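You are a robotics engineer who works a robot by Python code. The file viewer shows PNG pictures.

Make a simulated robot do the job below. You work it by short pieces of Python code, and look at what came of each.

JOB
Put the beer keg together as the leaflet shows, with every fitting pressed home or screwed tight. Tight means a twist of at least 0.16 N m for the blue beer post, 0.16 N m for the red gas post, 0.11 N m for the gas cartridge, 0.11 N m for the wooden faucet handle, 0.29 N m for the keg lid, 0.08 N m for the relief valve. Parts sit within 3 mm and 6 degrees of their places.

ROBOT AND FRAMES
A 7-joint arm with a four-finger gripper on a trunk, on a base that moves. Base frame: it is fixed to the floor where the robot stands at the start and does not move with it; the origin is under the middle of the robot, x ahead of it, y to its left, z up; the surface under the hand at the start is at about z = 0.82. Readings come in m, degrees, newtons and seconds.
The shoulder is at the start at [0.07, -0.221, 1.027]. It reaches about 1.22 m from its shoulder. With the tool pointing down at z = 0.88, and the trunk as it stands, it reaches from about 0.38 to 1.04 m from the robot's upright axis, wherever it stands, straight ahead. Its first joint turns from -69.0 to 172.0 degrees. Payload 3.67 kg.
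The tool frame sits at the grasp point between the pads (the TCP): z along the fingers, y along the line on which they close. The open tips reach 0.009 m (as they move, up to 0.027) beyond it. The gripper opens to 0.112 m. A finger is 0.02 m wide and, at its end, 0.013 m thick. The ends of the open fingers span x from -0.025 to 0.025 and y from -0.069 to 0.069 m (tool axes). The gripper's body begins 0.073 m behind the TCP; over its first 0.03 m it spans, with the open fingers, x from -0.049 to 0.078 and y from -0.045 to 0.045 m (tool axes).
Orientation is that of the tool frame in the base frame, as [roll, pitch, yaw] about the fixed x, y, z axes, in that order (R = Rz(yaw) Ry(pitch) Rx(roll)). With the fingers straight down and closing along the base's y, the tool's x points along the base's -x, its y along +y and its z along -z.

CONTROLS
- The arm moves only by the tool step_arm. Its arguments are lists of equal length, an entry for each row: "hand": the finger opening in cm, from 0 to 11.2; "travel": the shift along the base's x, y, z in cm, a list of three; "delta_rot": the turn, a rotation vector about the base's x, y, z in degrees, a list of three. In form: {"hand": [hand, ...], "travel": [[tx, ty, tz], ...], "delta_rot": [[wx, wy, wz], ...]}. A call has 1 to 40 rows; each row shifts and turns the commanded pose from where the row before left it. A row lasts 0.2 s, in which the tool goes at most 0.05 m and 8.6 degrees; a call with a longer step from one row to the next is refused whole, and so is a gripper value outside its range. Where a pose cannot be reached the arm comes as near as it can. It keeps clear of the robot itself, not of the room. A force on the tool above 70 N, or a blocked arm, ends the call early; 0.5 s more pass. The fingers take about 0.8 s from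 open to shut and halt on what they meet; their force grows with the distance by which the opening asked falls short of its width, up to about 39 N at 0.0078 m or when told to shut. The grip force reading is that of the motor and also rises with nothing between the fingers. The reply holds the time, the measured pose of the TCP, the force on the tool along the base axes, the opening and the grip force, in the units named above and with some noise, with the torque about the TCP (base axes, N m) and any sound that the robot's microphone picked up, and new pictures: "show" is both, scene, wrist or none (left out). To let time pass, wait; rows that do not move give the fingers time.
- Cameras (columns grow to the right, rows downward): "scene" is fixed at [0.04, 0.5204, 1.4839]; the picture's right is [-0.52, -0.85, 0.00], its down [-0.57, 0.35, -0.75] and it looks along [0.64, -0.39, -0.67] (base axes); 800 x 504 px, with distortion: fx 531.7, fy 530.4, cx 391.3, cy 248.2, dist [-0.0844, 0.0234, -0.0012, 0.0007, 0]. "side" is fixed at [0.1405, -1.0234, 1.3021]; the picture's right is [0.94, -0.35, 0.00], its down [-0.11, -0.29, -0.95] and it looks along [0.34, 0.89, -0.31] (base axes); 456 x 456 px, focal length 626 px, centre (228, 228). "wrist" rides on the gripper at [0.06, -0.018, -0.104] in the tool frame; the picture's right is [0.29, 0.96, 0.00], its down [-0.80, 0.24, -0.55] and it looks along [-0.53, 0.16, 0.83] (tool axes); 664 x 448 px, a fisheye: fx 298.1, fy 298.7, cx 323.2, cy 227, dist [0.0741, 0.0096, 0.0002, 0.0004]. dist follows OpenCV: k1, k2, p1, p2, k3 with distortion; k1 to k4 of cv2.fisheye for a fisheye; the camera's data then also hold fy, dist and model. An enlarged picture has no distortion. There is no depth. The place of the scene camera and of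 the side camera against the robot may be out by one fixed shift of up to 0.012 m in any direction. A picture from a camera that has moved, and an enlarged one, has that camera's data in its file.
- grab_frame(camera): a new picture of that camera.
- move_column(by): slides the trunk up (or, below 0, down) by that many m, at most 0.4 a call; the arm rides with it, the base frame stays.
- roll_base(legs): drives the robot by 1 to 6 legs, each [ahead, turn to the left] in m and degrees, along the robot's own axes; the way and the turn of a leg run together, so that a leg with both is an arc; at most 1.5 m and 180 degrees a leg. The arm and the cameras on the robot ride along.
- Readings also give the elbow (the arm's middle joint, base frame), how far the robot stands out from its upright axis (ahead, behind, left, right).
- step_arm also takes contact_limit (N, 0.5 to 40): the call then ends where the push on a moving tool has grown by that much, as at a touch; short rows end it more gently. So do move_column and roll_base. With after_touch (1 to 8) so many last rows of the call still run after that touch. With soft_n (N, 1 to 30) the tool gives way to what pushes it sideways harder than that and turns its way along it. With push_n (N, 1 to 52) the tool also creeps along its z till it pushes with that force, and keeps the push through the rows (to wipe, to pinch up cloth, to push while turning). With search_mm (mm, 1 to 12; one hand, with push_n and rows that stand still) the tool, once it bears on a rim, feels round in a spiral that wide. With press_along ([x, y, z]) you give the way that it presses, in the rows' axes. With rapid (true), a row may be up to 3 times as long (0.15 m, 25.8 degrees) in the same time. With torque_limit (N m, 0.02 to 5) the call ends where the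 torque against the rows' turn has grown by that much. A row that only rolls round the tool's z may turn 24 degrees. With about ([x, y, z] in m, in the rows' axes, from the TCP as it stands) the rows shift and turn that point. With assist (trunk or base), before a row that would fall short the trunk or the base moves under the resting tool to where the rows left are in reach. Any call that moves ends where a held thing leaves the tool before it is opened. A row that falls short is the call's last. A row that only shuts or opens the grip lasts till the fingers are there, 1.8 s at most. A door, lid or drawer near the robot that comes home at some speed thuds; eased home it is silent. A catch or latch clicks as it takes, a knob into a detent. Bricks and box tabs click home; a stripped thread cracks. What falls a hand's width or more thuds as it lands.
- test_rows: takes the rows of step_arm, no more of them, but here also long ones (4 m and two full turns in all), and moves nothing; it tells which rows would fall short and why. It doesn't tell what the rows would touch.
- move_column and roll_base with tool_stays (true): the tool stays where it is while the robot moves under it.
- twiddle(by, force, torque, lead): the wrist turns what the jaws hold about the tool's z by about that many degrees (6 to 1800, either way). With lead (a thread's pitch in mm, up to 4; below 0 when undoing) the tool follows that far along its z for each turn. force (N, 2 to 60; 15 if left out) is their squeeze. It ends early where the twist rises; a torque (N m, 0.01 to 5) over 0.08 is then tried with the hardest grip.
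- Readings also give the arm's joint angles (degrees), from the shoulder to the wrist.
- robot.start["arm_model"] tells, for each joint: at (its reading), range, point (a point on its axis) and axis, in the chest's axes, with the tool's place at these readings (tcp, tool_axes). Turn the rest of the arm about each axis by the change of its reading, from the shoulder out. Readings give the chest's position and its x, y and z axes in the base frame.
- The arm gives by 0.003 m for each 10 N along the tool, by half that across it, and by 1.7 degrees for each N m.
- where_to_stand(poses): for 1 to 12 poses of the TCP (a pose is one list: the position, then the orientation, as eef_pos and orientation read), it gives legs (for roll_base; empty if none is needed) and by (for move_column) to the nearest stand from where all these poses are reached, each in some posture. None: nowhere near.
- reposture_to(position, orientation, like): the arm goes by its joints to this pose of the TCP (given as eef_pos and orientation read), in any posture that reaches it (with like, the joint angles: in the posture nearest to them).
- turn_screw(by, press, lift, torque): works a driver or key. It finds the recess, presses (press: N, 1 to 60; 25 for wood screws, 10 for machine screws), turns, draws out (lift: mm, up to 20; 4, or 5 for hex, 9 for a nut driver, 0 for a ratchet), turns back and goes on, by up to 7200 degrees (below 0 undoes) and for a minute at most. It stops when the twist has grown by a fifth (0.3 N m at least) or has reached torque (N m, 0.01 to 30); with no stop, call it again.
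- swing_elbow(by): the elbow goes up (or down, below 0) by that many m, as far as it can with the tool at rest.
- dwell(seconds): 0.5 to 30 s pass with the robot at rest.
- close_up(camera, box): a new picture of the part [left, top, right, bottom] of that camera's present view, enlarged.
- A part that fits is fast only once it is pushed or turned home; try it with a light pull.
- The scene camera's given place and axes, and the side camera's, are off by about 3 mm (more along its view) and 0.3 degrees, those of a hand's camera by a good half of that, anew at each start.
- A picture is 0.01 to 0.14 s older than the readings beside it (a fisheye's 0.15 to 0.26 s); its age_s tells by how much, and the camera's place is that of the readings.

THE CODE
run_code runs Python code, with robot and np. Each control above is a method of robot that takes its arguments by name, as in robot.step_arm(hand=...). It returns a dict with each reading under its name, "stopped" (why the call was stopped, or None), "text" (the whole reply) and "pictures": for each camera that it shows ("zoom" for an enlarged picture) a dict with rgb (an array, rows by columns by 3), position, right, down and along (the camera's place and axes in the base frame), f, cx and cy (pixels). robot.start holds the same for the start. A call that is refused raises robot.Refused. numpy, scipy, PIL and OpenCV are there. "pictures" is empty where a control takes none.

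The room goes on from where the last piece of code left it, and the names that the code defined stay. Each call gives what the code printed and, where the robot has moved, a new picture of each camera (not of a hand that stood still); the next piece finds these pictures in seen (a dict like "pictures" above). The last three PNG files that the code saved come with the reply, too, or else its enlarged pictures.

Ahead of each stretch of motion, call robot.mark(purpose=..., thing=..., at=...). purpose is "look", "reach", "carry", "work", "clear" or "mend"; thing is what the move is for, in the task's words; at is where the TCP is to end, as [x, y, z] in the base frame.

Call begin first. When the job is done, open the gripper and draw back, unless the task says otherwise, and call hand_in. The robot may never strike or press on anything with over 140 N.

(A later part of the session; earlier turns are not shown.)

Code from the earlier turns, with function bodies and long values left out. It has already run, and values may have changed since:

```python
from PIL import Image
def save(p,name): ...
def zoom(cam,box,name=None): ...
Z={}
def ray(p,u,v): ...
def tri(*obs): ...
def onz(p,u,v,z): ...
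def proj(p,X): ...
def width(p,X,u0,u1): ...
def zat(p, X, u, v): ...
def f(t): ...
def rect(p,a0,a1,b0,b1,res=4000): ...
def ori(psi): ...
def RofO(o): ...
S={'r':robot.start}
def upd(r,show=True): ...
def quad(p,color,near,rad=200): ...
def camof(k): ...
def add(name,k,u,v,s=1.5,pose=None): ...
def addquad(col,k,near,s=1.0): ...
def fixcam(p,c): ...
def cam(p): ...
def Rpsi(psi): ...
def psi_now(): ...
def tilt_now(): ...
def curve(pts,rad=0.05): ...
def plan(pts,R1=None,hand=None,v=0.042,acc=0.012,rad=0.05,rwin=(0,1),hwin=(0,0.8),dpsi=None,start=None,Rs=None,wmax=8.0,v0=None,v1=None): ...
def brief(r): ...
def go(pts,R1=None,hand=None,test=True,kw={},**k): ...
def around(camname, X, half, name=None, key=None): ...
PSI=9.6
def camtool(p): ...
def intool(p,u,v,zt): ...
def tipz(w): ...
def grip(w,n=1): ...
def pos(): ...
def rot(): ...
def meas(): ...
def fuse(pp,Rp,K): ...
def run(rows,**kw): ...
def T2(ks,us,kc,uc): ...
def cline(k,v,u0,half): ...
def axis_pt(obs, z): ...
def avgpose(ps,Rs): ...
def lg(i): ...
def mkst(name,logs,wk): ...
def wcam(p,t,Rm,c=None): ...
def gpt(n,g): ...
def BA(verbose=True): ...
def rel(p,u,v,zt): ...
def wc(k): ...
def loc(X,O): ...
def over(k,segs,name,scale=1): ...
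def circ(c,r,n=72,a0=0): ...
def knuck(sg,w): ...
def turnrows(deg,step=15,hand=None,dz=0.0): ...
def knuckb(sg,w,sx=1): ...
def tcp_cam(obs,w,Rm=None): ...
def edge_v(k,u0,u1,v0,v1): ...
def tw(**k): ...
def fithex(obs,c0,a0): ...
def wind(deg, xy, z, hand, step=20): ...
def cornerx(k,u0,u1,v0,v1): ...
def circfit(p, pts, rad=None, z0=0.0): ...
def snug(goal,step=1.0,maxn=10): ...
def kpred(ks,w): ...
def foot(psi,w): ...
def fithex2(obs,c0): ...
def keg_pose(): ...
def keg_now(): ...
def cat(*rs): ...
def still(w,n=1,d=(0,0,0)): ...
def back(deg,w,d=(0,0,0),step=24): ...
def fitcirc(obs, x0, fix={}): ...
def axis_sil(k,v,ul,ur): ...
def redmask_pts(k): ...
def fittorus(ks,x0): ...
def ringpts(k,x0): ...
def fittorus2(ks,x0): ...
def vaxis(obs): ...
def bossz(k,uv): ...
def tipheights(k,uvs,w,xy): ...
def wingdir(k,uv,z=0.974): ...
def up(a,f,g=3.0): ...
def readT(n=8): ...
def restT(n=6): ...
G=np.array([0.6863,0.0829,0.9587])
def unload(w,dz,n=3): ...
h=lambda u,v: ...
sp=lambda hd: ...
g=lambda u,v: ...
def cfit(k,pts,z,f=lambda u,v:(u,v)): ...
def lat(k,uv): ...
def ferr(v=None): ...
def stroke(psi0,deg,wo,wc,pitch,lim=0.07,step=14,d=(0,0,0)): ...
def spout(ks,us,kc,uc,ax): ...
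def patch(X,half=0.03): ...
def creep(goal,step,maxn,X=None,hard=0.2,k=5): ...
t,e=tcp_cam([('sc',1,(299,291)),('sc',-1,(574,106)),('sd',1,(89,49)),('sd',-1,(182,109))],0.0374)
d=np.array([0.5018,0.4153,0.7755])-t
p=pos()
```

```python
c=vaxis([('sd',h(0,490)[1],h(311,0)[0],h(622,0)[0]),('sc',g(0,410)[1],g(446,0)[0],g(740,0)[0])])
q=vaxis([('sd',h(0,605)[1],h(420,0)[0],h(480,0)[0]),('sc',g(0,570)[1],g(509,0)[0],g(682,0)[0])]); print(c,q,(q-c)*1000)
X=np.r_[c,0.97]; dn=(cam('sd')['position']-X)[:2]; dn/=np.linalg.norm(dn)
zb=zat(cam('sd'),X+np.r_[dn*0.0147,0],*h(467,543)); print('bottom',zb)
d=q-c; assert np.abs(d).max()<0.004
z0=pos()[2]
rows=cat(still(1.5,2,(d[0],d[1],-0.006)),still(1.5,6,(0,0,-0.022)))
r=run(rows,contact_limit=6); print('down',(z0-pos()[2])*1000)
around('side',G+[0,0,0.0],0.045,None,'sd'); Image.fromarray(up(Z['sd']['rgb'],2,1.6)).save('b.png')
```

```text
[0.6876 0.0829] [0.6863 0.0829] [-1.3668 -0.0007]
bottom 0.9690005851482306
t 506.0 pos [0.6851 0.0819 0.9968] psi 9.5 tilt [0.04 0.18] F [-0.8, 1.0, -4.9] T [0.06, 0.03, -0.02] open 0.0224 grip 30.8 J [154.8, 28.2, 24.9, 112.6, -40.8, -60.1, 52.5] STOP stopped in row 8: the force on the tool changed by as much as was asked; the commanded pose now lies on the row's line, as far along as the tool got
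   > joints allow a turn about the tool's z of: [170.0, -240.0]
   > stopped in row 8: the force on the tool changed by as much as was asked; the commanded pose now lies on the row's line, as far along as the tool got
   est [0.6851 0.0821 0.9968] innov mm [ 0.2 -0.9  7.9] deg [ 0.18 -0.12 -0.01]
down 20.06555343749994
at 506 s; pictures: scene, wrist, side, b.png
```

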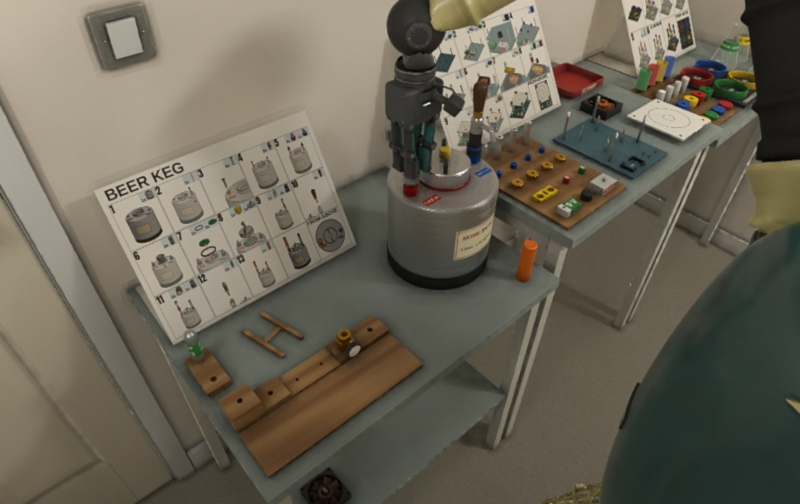

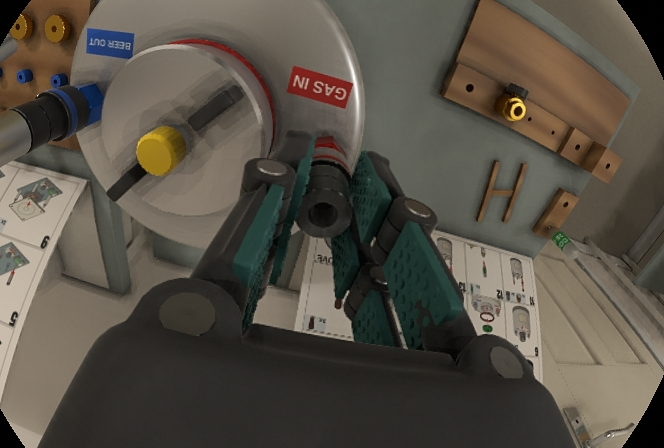

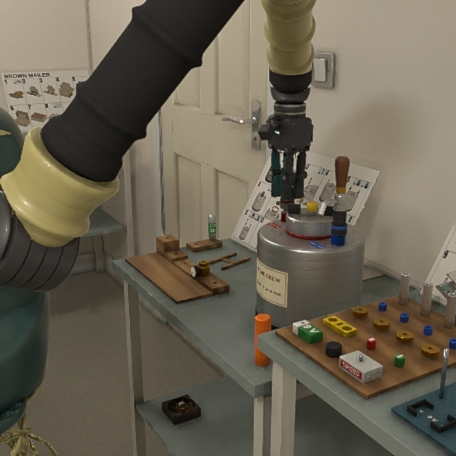

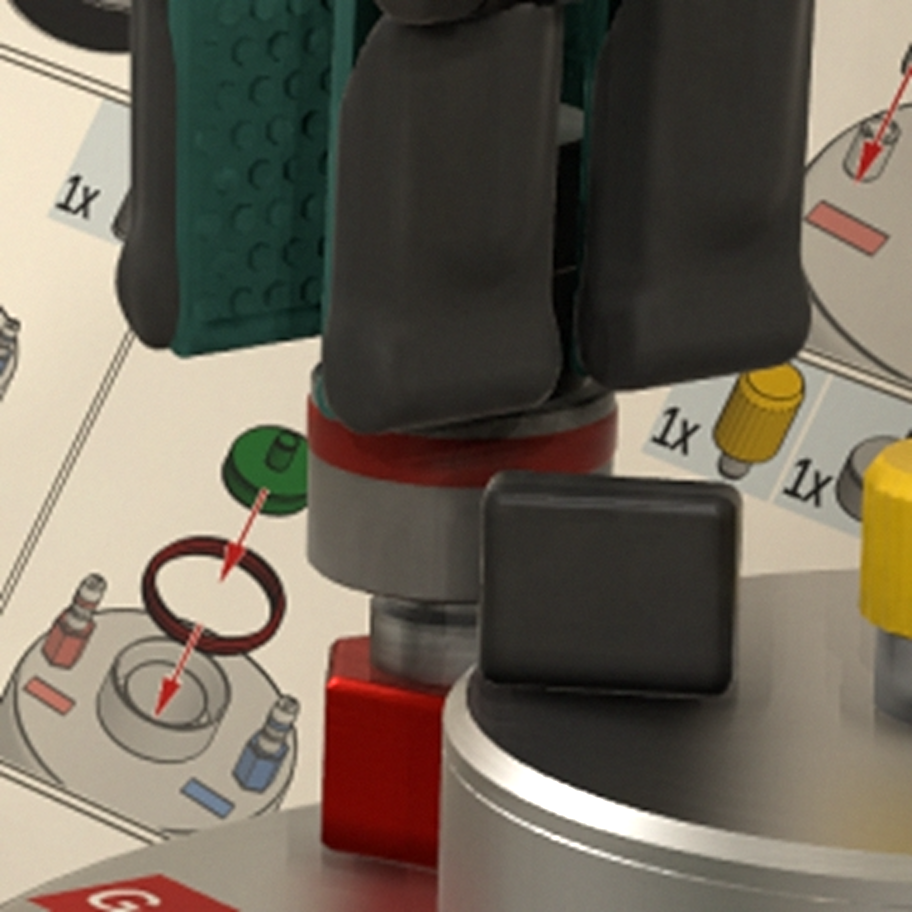

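```python
robot.mark(purpose='work',thing='grey gas coupler',at=[0.6853,0.0825,0.987])
r=run(still(1.4,9),push_n=31); print('down',(z0-meas()[0][2])*1000)
around('side',G+[0,0,0.0],0.045,None,'sd'); Image.fromarray(up(Z['sd']['rgb'],2,1.6)).save('b.png')
R0_=np.array([0.5713,0.2871,0.7707])
around('scene',R0_+[-0.012,0,-0.015],0.06,None,'rsc'); around('side',R0_+[-0.012,0,-0.015],0.04,None,'rsd')
Image.fromarray(up(Z['rsd']['rgb'],2,1.4)).save('c.png'); Image.fromarray(up(Z['rsc']['rgb'],1.5,1.4)).save('a.png')
```

```text
t 509.1 pos [0.6841 0.0824 0.9889] psi 9.4 tilt [0.42 0.02] F [-1.3, -3.0, 30.2] T [-0.14, -0.05, 0.03] open 0.0224 grip 38.2 J [154.4, 27.6, 24.3, 113.0, -41.2, -58.6, 52.6]  
   > mean force: [1.19, -3.73, 29.91]
   > joints allow a turn about the tool's z of: [170.0, -240.0]
   > heard: snap
   est [0.6843 0.0823 0.9889] innov mm [-1.   0.3 -7.9] deg [-0.19 -0.47 -0.1 ]
down 27.965553437499956
at 509 s; pictures: scene, wrist, side, b.png, c.png, a.png
```

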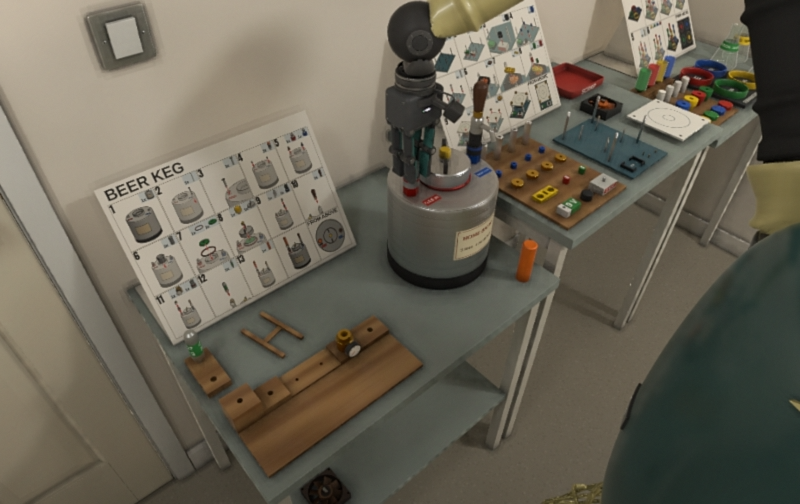

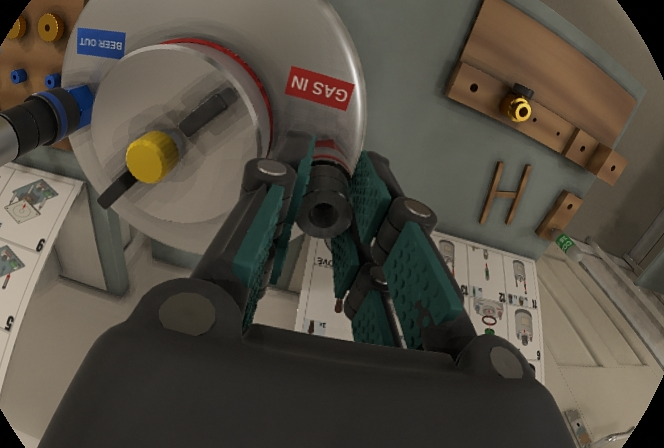

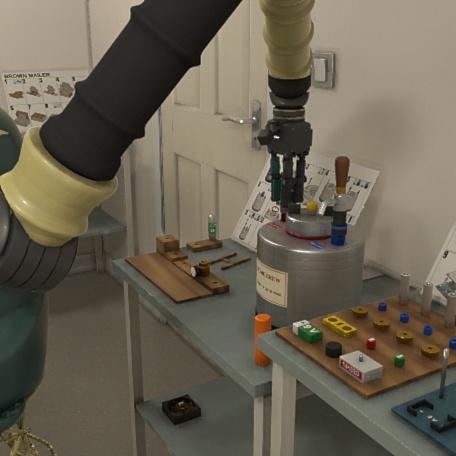

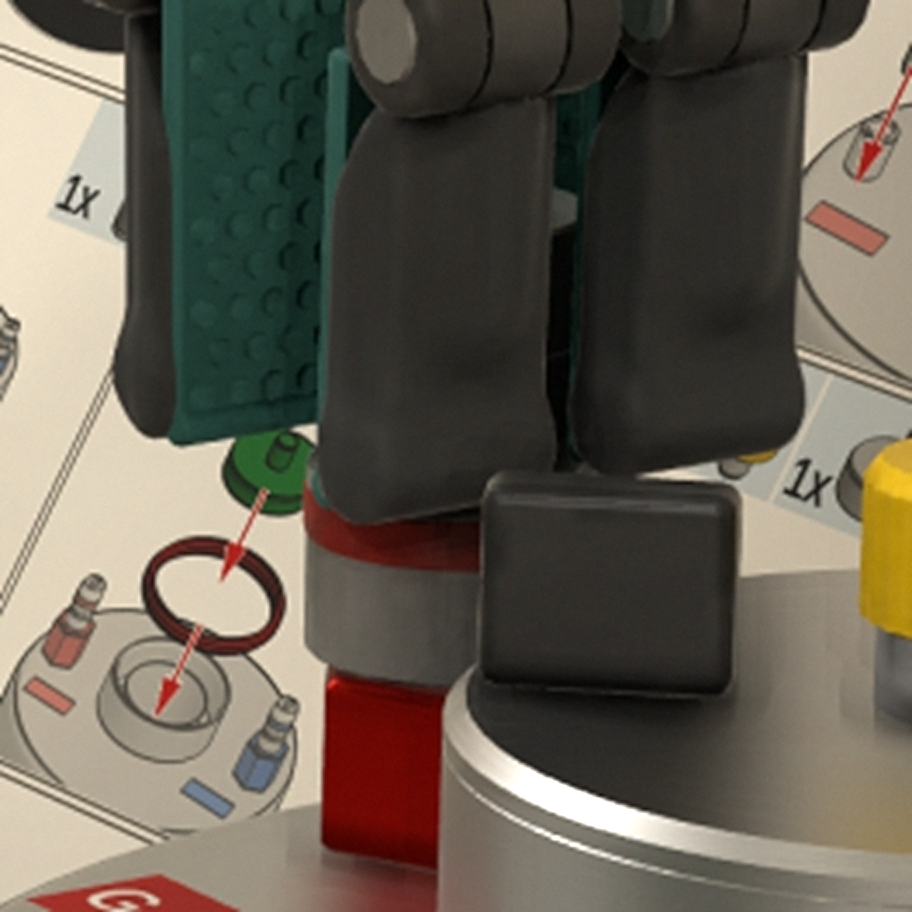

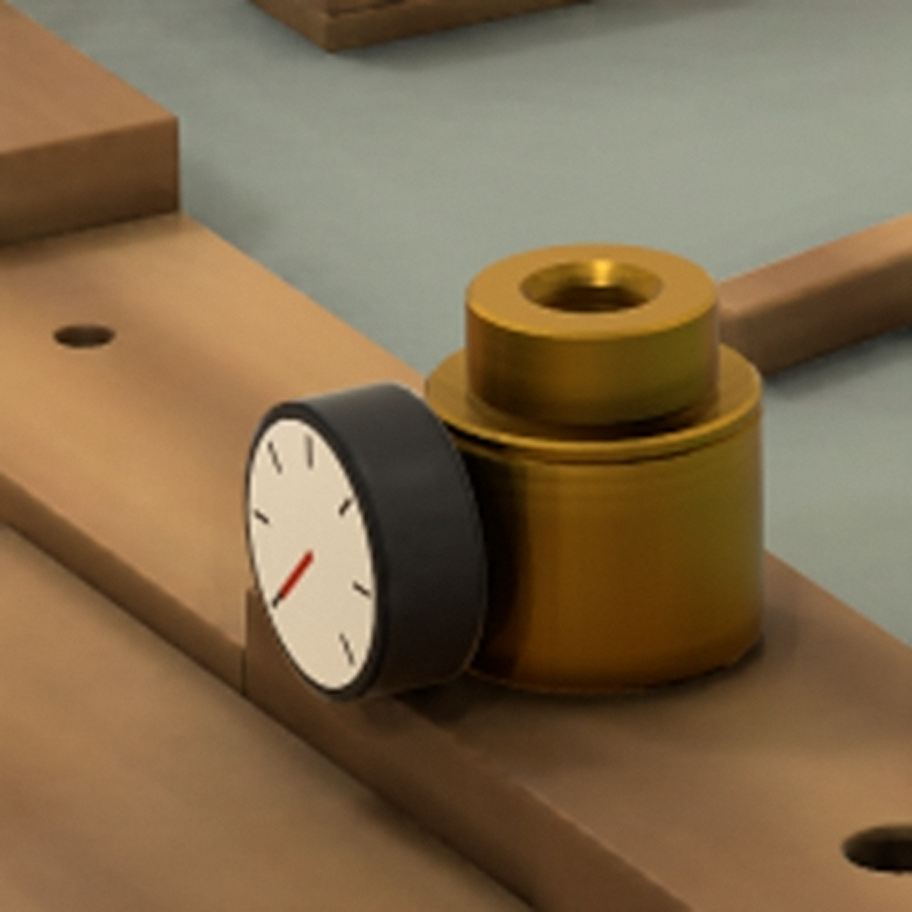

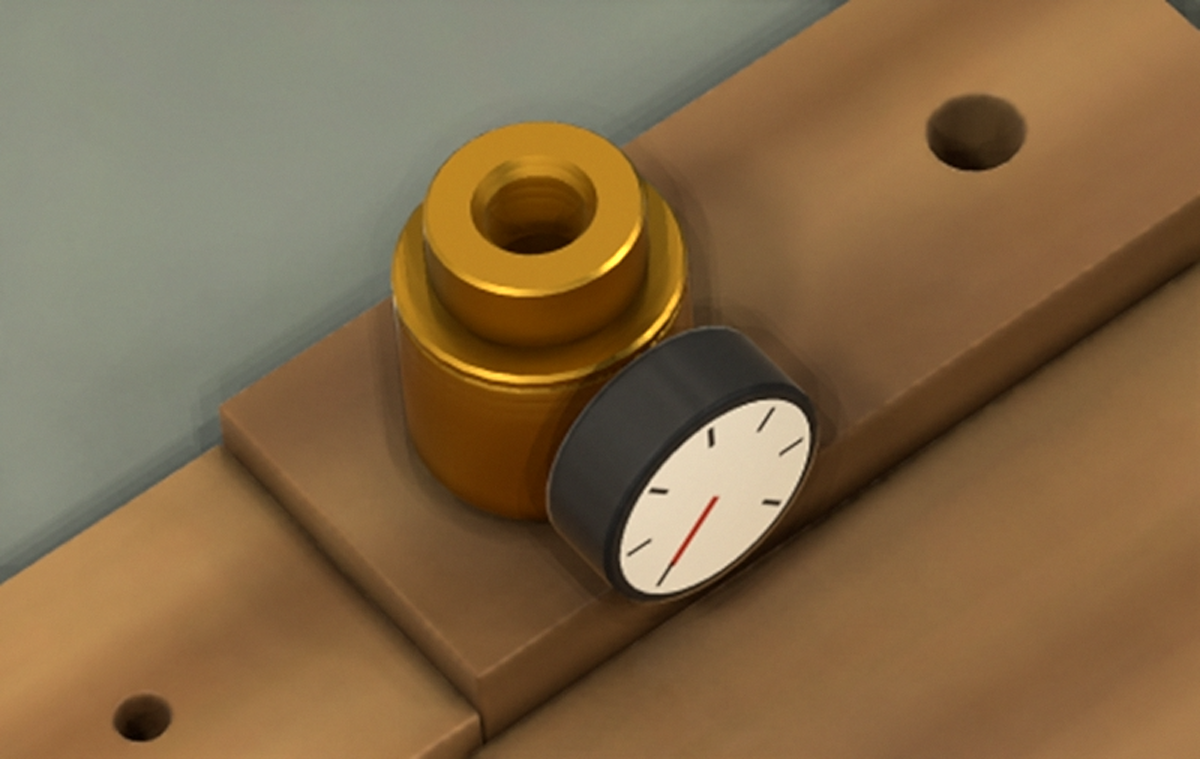

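```python
r=unload(1.4,0.0145)
RT,e=T2('rsd',h(592,286),'rsc',g(534,205)); print('reg top',RT,e)
c=vaxis([('rsd',h(0,410)[1],h(425,0)[0],h(762,0)[0]),('rsc',g(0,275)[1],g(391,0)[0],g(689,0)[0])]); print('axis',c)
Y,e=T2('rsd',h(311,553),'rsc',g(716,497)); d=Y[:2]-c; print(Y,e,np.degrees(np.arctan2(d[1],d[0]))+180,np.linalg.norm(d))
a1,e=T2('rsd',h(262,516),'rsc',g(658,491)); a2,e=T2('rsd',h(361,589),'rsc',g(771,503)); print(a1,a2)
X=np.r_[c,0.76]; dn=(cam('rsd')['position']-X)[:2]; dn/=np.linalg.norm(dn)
for nm,r_,uv in (('body top',0.0148,(594,455)),('bottom',0.0148,(596,694))): print(nm,zat(cam('rsd'),X+np.r_[dn*r_,0],*h(*uv)))
```

```text
t 510.2 pos [0.6844 0.0824 0.9891] psi 9.5 tilt [0.1  0.02] F [0.3, -0.1, -2.7] T [0.0, -0.02, 0.03] open 0.0224 grip 38.1 J [154.6, 27.5, 24.1, 113.0, -40.6, -58.8, 52.3]  
   > mean force: [1.07, -0.78, -2.49]
   > joints allow a turn about the tool's z of: [170.0, -240.0]
reg top [0.5717 0.2873 0.7705] 0.05
axis [0.5718 0.2873]
[0.5439 0.2825 0.7509] 0.02 9.761792104996772 0.02832366244958158
[0.543  0.2884 0.7537] [0.5449 0.2768 0.7481]
body top 0.7603578757326492
bottom 0.7377158134642241
at 510 s; pictures: scene, wrist, side
```

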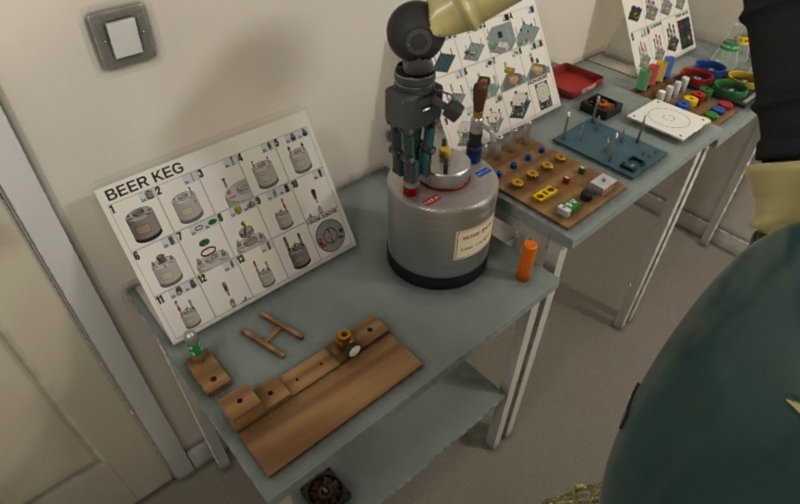

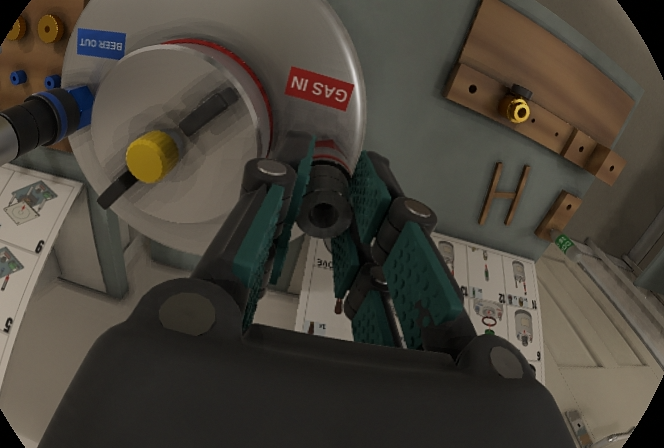

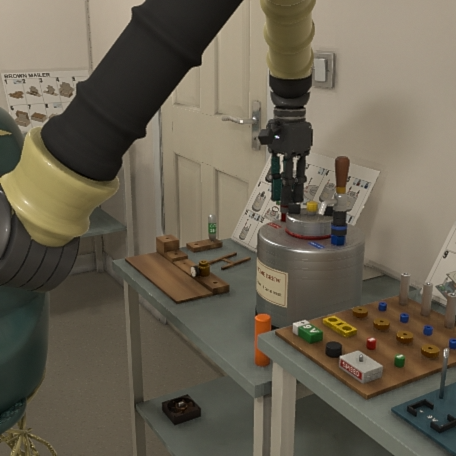

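```python
robot.mark(purpose='clear',thing='grey gas coupler',at=[0.6845,0.0824,1.04])
r=run(still(3.6,1)); S['p'],S['R']=meas()
robot.mark(purpose='reach',thing='regulator',at=[0.5718,0.2873,0.77])
p=pos()
r=go([(p[0],p[1],1.075),(0.59,0.255,1.0),(0.5715,0.2868,0.90),(0.5715,0.2868,0.810)],Rpsi(PSI),4.2,hwin=(0.2,0.7))
around('scene',(0.5718,0.2873,0.785),0.08,'a.png','sc'); around('side',(0.5718,0.2873,0.785),0.06,'b.png','sd')
kpred(['sc','sd'],0.042)
```

```text
t 510.8 pos [0.6853 0.0824 0.9892] psi 9.5 tilt [0.1  0.02] F [-0.6, -0.3, -1.0] T [0.0, -0.01, -0.01] open 0.0361 grip 0.1 J [154.6, 27.6, 24.1, 112.9, -40.6, -58.9, 52.2]  
   > mean force: [0.47, -0.2, -1.13]
   > joints allow a turn about the tool's z of: [170.0, -240.0]
   est [0.6846 0.0824 0.989 ] innov mm [1.  0.  0.2] deg [0. 0. 0.]
t 514.1 pos [0.5692 0.2883 0.8103] psi 9.7 tilt [-0.04 -0.01] F [0.1, 0.3, 0.2] T [0.01, 0.01, 0.03] open 0.0424 grip 0.0 J [138.6, 2.1, 31.3, 112.3, -36.9, -37.4, 69.1]  
   > joints allow a turn about the tool's z of: [90.0, -260.0]
   est [0.5692 0.2875 0.8101] innov mm [-2.3  1.5  0.3] deg [-0.02  0.1   0.3 ]
   rows 14 err mm [-2.3  0.7  0.1]
sc {(1, 1): [327.0, 270.0], (1, -1): [169.0, 112.0], (-1, 1): [613.0, 88.0], (-1, -1): [452.0, -58.0]}
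sd {(1, 1): [70.0, 36.0], (1, -1): [240.0, 6.0], (-1, 1): [191.0, 111.0], (-1, -1): [366.0, 78.0]}
at 514 s; pictures: scene, wrist, side, a.png, b.png
```

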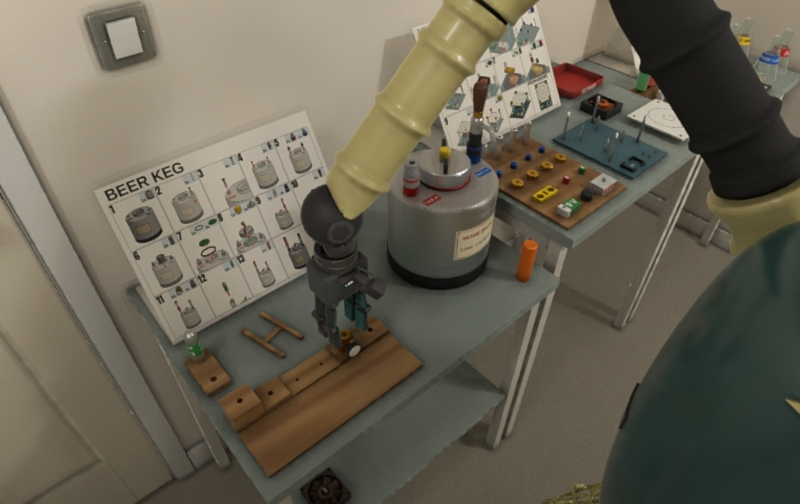

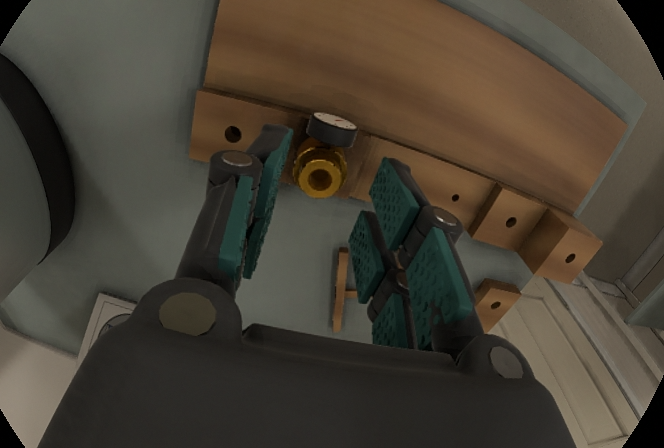

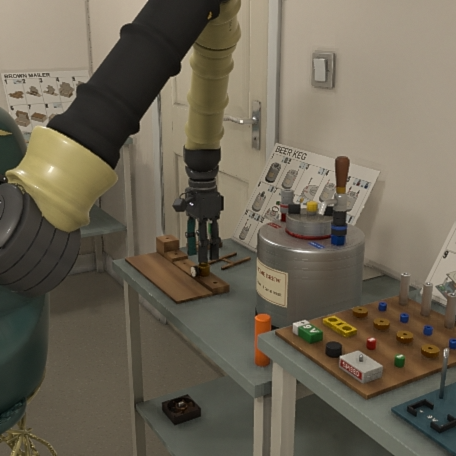

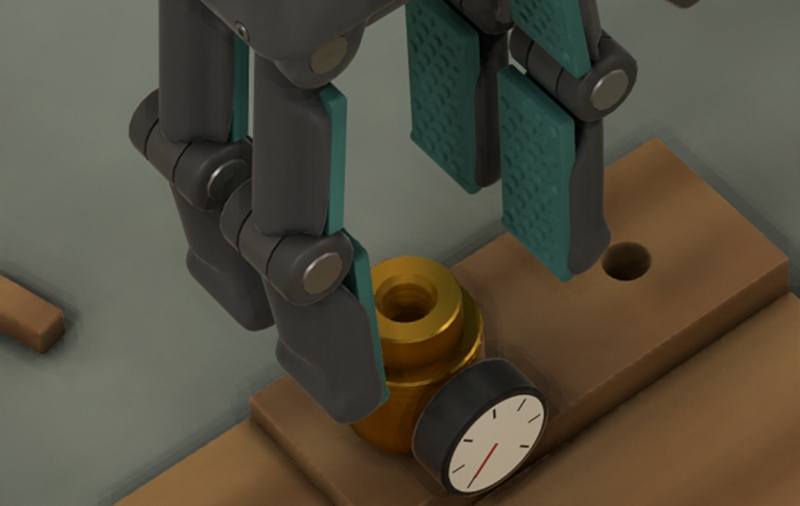

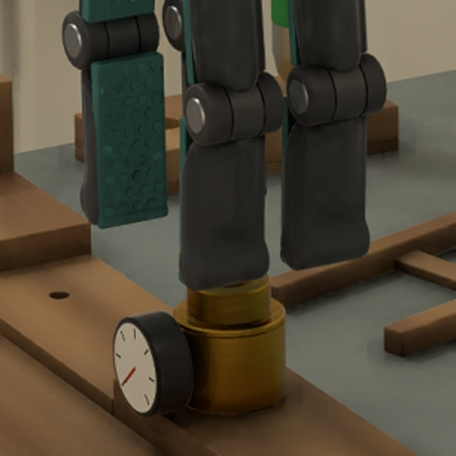

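```python
t,e=tcp_cam([('sc',1,(323,273)),('sc',-1,(610,89)),('sd',1,(72,40)),('sd',-1,(195,115))],0.0424); print(t,e,(t-pos())*1000)
d=np.array([0.5718,0.2873,0.7705])-t; print(d*1000); assert np.abs(d[:2]).max()<0.004
r=go([pos()+[d[0],d[1],-0.012],pos()+d],Rpsi(PSI),3.9,rad=0.01)
r=run(still(2.1,1))
around('scene',(0.5618,0.2873,0.76),0.07,'a.png','sc'); around('side',(0.5618,0.2873,0.76),0.05,'b.png','sd')
```

```text
[0.5701 0.2878 0.8089] [-0.5 -0.7  0.5  0.8  0.7 -0.  -0.6 -0.1] [ 0.9328  0.3541 -1.2776]
[  1.6672  -0.5296 -38.3574]
t 515.1 pos [0.571  0.2873 0.7707] psi 9.7 tilt [-0.02 -0.  ] F [1.1, -0.6, -0.9] T [-0.04, -0.04, -0.02] open 0.0391 grip 0.0 J [135.5, 0.4, 29.7, 112.1, -38.8, -33.8, 70.6]  
   > joints allow a turn about the tool's z of: [90.0, -270.0]
   est [0.5709 0.287  0.7715] innov mm [ 0.1  0.4 -1.1] deg [-0.02  0.1   0.3 ]
   rows 3 err mm [ 0.   0.1 -0.3]
t 516.1 pos [0.5711 0.2872 0.7706] psi 9.7 tilt [-0.07 -0.01] F [-1.1, 0.1, 1.1] T [-0.04, 0.02, 0.0] open 0.0271 grip 22.9 J [135.5, 0.4, 29.6, 112.1, -38.8, -33.9, 70.5]  
   > mean force: [-0.27, -0.1, 0.31]
   > joints allow a turn about the tool's z of: [90.0, -270.0]
   est [0.571  0.2871 0.7713] innov mm [ 0.2  0.2 -0.9] deg [-0.03  0.17  0.23]
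at 516 s; pictures: scene, wrist, side, a.png, b.png
```

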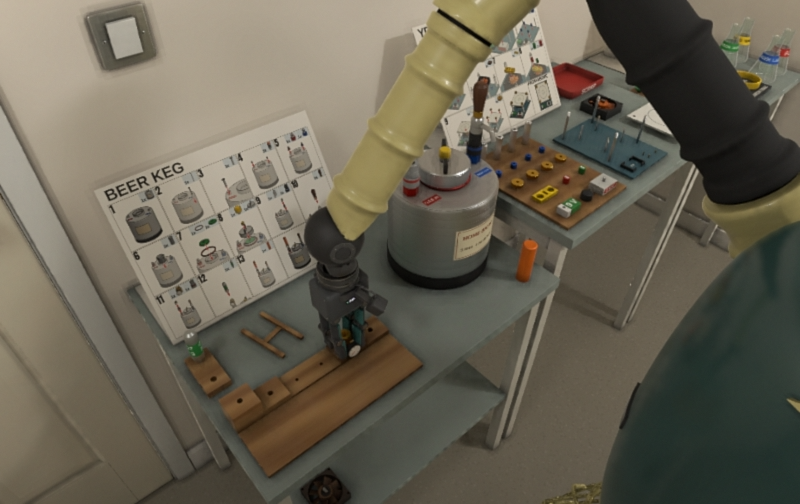

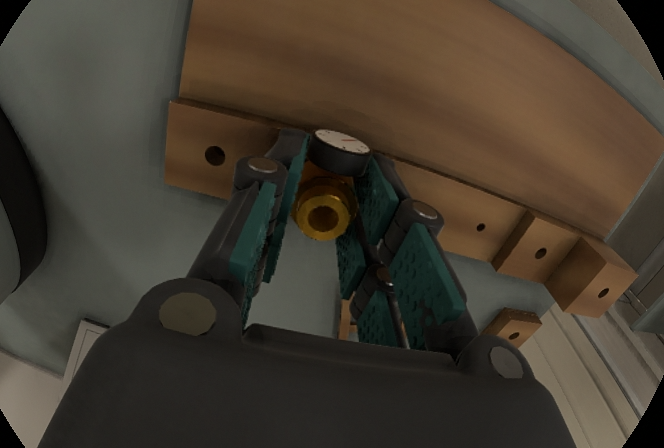

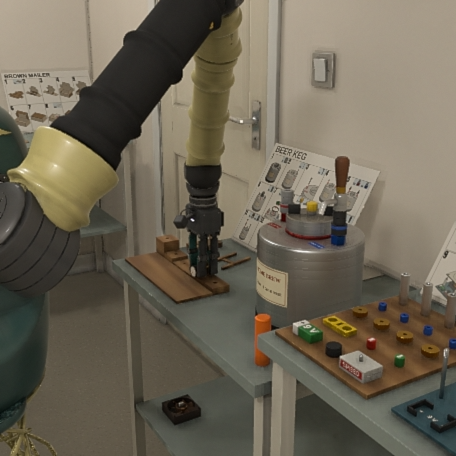

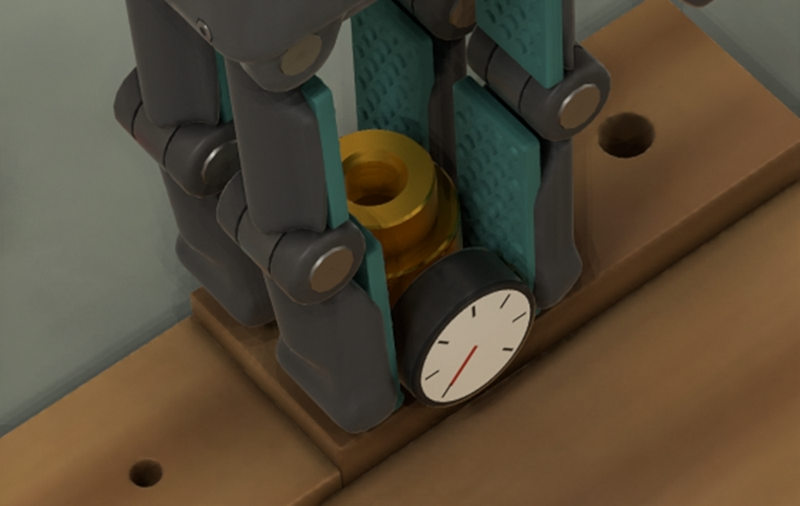

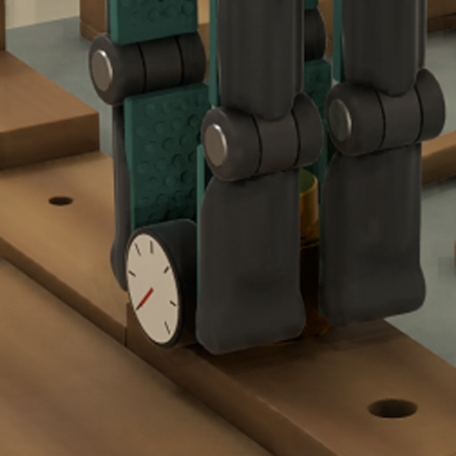

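```python
robot.mark(purpose='carry',thing='regulator',at=[0.685,0.0826,1.018])
p=pos()
r=go([(p[0],p[1],0.93),(0.62,0.20,1.075),(0.6848,0.0826,1.09),(0.6848,0.0826,1.041)],Rpsi(PSI),v0=0.004)
around('scene',G+[0,0,0.04],0.06,None,'sc'); around('side',G+[0,0,0.035],0.045,None,'sd')
Image.fromarray(up(Z['sd']['rgb'],2,1.8)).save('b.png'); Image.fromarray(up(Z['sc']['rgb'],1.5,1.8)).save('a.png')
```

```text
t 519.7 pos [0.6865 0.0823 1.0424] psi 9.5 tilt [-0.14  0.02] F [0.8, 0.1, -0.8] T [0.01, 0.0, -0.01] open 0.0271 grip 22.8 J [157.1, 28.4, 26.1, 110.0, -38.2, -65.0, 50.8]  
   > joints allow a turn about the tool's z of: [170.0, -240.0]
   est [0.6856 0.0825 1.0416] innov mm [ 1.7 -0.3  1.4] deg [ 0.05  0.31 -0.2 ]
   rows 15 err mm [ 0.8 -0.1  0.6]
at 520 s; pictures: scene, wrist, side, b.png, a.png
```

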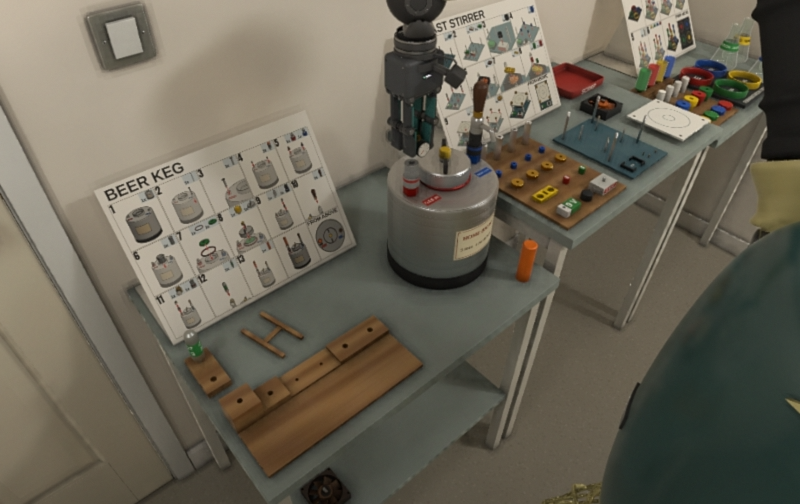

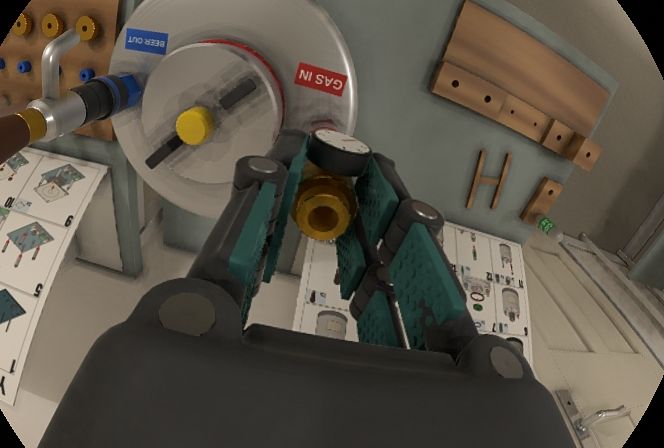

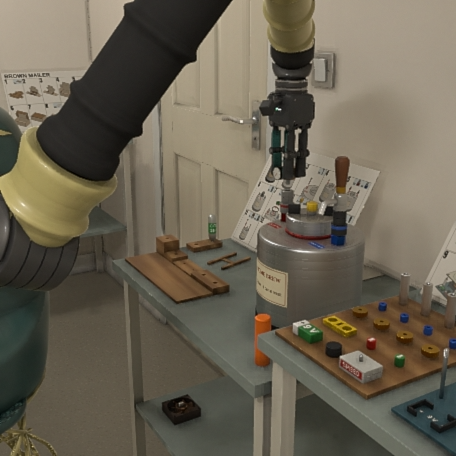

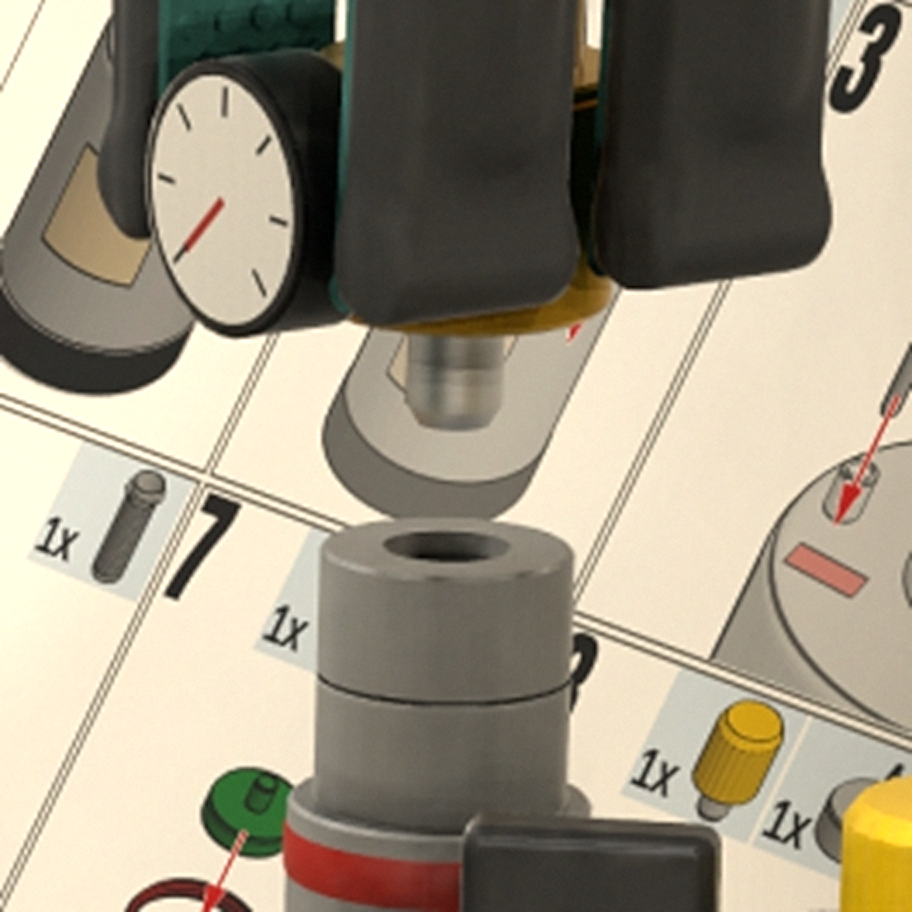

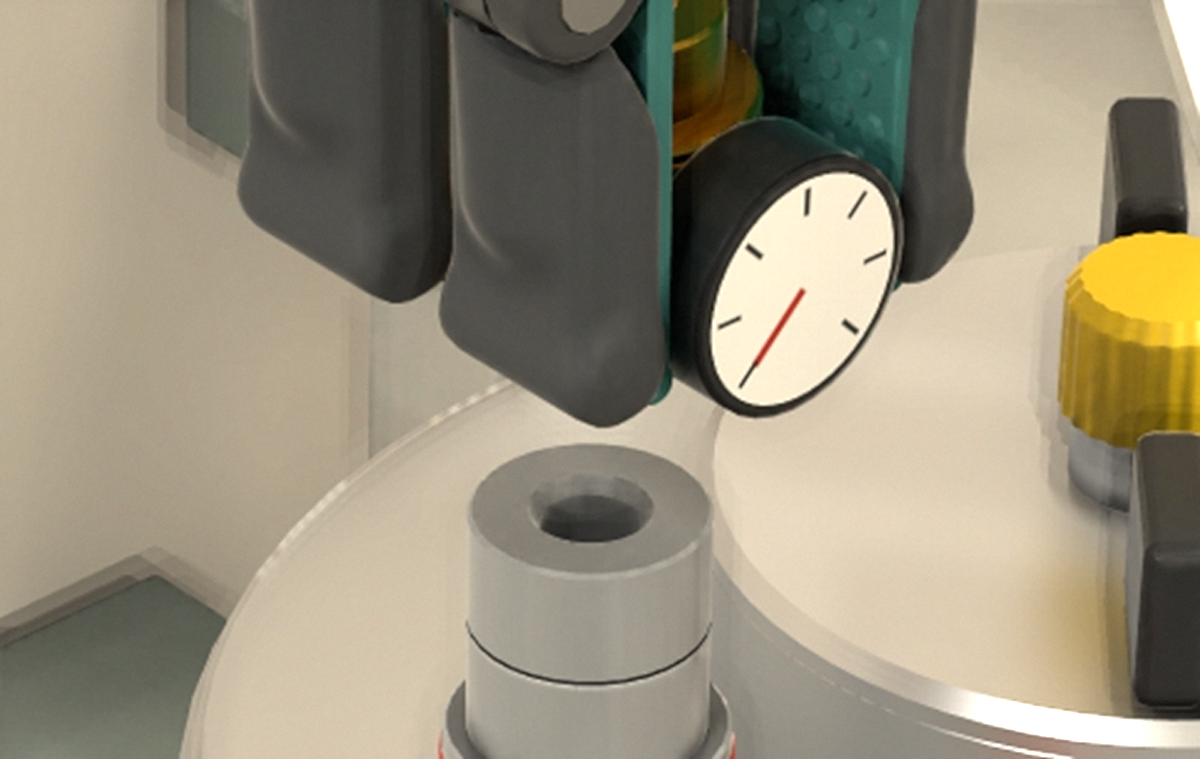

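```python
GH,e=T2('sd',h(447,546),'sc',g(591,508)); print('hole',GH,e)
Y,e=T2('sd',h(220,202),'sc',g(803,290)); print('gauge',Y,e)
a1,e1=T2('sd',h(167,179),'sc',g(730,322)); a2,e2=T2('sd',h(279,221),'sc',g(875,258)); dd=a1-a2; print('face heading',np.degrees(np.arctan2(dd[1],dd[0]))-90,e1,e2)
ax=Y[:2]+[0.0279,0.0048]; print('axis by gauge',ax,(GH[:2]-ax)*1000)
n1,o1=lat('sd',h(453,400)); print('side lateral of hole vs stem',n1,n1@(GH[:2]-o1)*1000,'gauge-axis vs stem',n1@(ax-o1)*1000)
St=np.r_[ax-n1*(n1@(ax-o1)),0]; St[2]=zat(cam('sd'),St,*h(452,423)); print('stem tip',St,(GH-St)*1000)
```

```text
hole [0.6864 0.0833 0.9845] 0.04
gauge [0.6585 0.0781 1.0226] 0.1
face heading 9.285743855123698 0.0 0.09
axis by gauge [0.6864 0.0829] [-0.0269  0.4369]
side lateral of hole vs stem [-0.8969  0.4423] 0.16997624980141868 gauge-axis vs stem -0.04738107815359557
stem tip [0.6864 0.0829 0.997 ] [  0.0156   0.4159 -12.5671]
at 520 s; pictures: none, as the robot has not moved
```

```python
z0=pos()[2]
rows=cat(still(2.1,2,(0.0,0.0004,-0.008)),still(2.1,5,(0,0,-0.0165)))
r=run(rows,contact_limit=5); print('down',(z0-pos()[2])*1000)
robot.mark(purpose='work',thing='regulator',at=[0.6856,0.0829,1.017])
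r=run(still(2.0,5),push_n=16); print('down',(z0-meas()[0][2])*1000)
around('side',G+[0,0,0.025],0.045,'b.png','sd'); Image.fromarray(up(Z['sd']['rgb'],2,1.8)).save('b.png')
```

```text
t 521.9 pos [0.6862 0.0822 1.0174] psi 9.4 tilt [-0.28  0.04] F [-1.1, 0.0, 1.7] T [-0.06, 0.04, 0.0] open 0.0271 grip 23.2 J [155.6, 28.5, 25.6, 111.3, -39.6, -62.7, 51.7] STOP stopped in row 7: the force on the tool changed by as much as was asked; the commanded pose now lies on the row's line, as far along as the tool got
   > joints allow a turn about the tool's z of: [170.0, -240.0]
   > heard: snap
   > stopped in row 7: the force on the tool changed by as much as was asked; the commanded pose now lies on the row's line, as far along as the tool got
   est [0.6861 0.0823 1.0173] innov mm [ 0.6 -0.7  0.3] deg [ 0.03  0.17 -0.11]
down 24.28416499999986
t 523.5 pos [0.686  0.0822 1.0174] psi 9.4 tilt [-0.31  0.05] F [-0.9, 0.1, 15.6] T [-0.08, 0.04, -0.01] open 0.0271 grip 30.6 J [155.6, 28.4, 25.5, 111.3, -39.6, -62.5, 51.7]  
   > mean force: [-0.34, -0.49, 14.43]
   > joints allow a turn about the tool's z of: [170.0, -240.0]
   est [0.686  0.0822 1.0174] innov mm [-0.1 -0.1  0.1] deg [ 0.01  0.03 -0.02]
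down 24.23020624999994
at 523 s; pictures: scene, wrist, side, b.png
```

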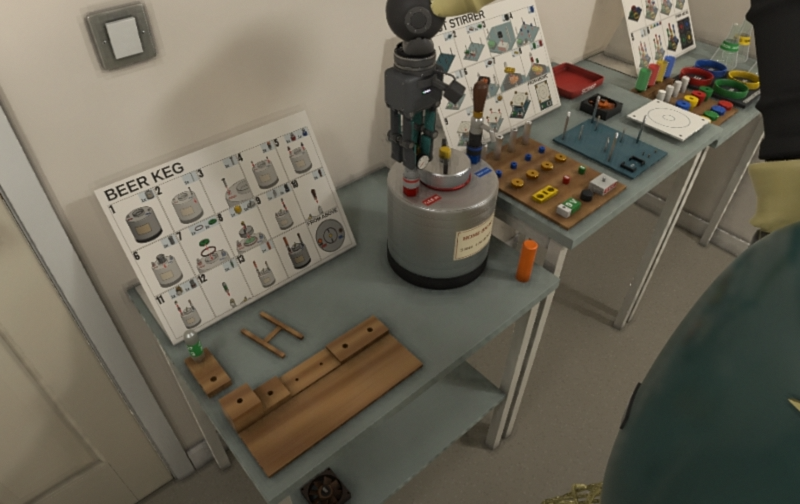

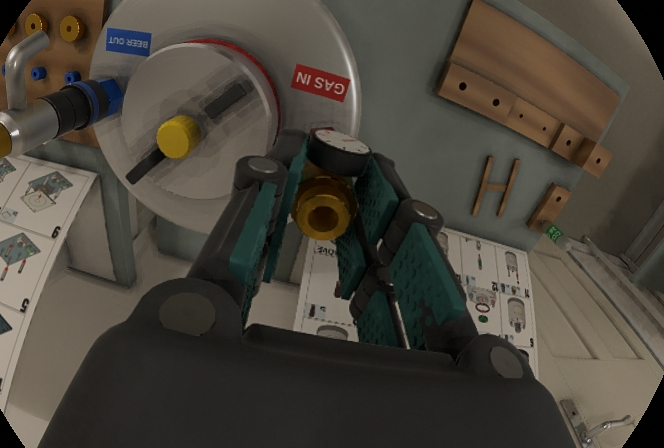

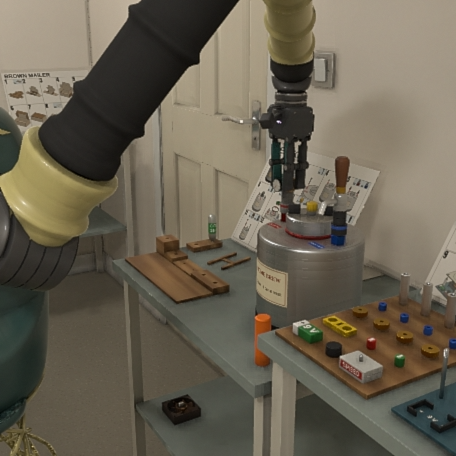

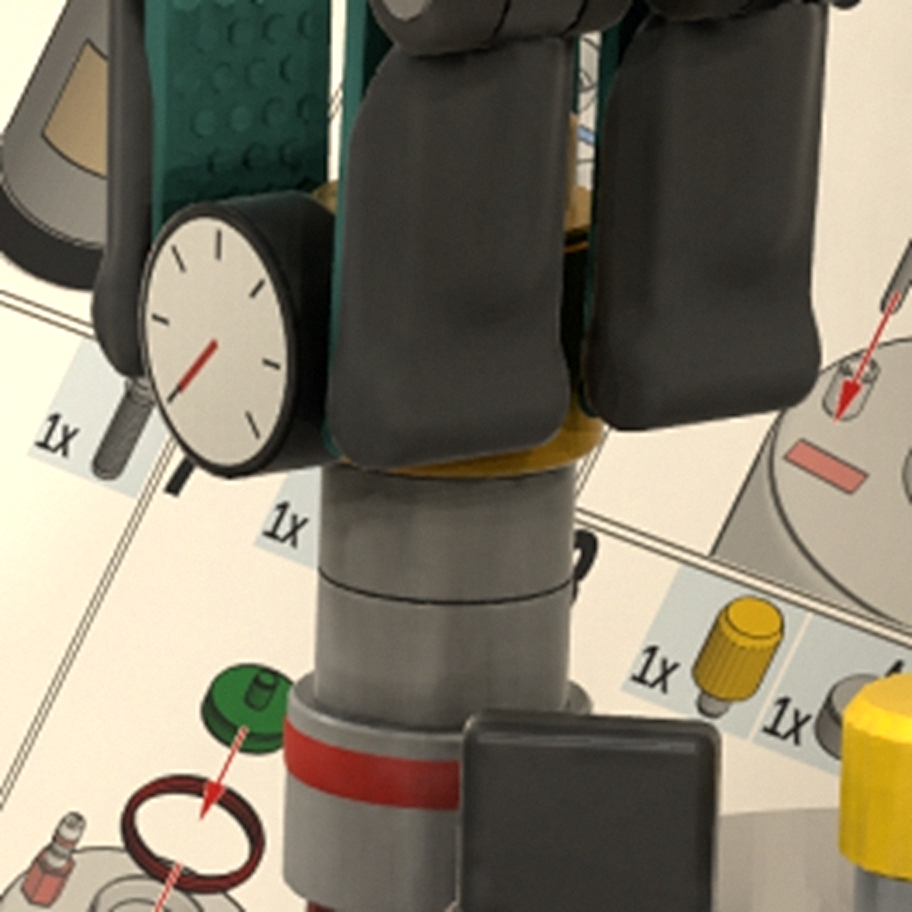

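```python
r=unload(2.0,0.0082,2)
C0=np.array([0.6728,0.5164,0.811])
around('scene',C0+[0,0,-0.035],0.11,None,'csc'); around('side',C0+[0,0,-0.04],0.06,None,'csd')
Image.fromarray(up(Z['csd']['rgb'],2,1.4)).save('b.png'); Image.fromarray(up(Z['csc']['rgb'],1.5,1.4)).save('a.png')
```

```text
t 524.5 pos [0.6861 0.0824 1.0174] psi 9.3 tilt [-0.38 -0.16] F [0.8, -0.2, -3.4] T [-0.06, -0.06, -0.02] open 0.0271 grip 30.5 J [155.8, 28.2, 25.5, 111.3, -39.4, -62.6, 51.6]  
   > mean force: [0.86, -0.71, -1.6]
   > joints allow a turn about the tool's z of: [170.0, -240.0]
at 524 s; pictures: scene, wrist, side, b.png, a.png
```

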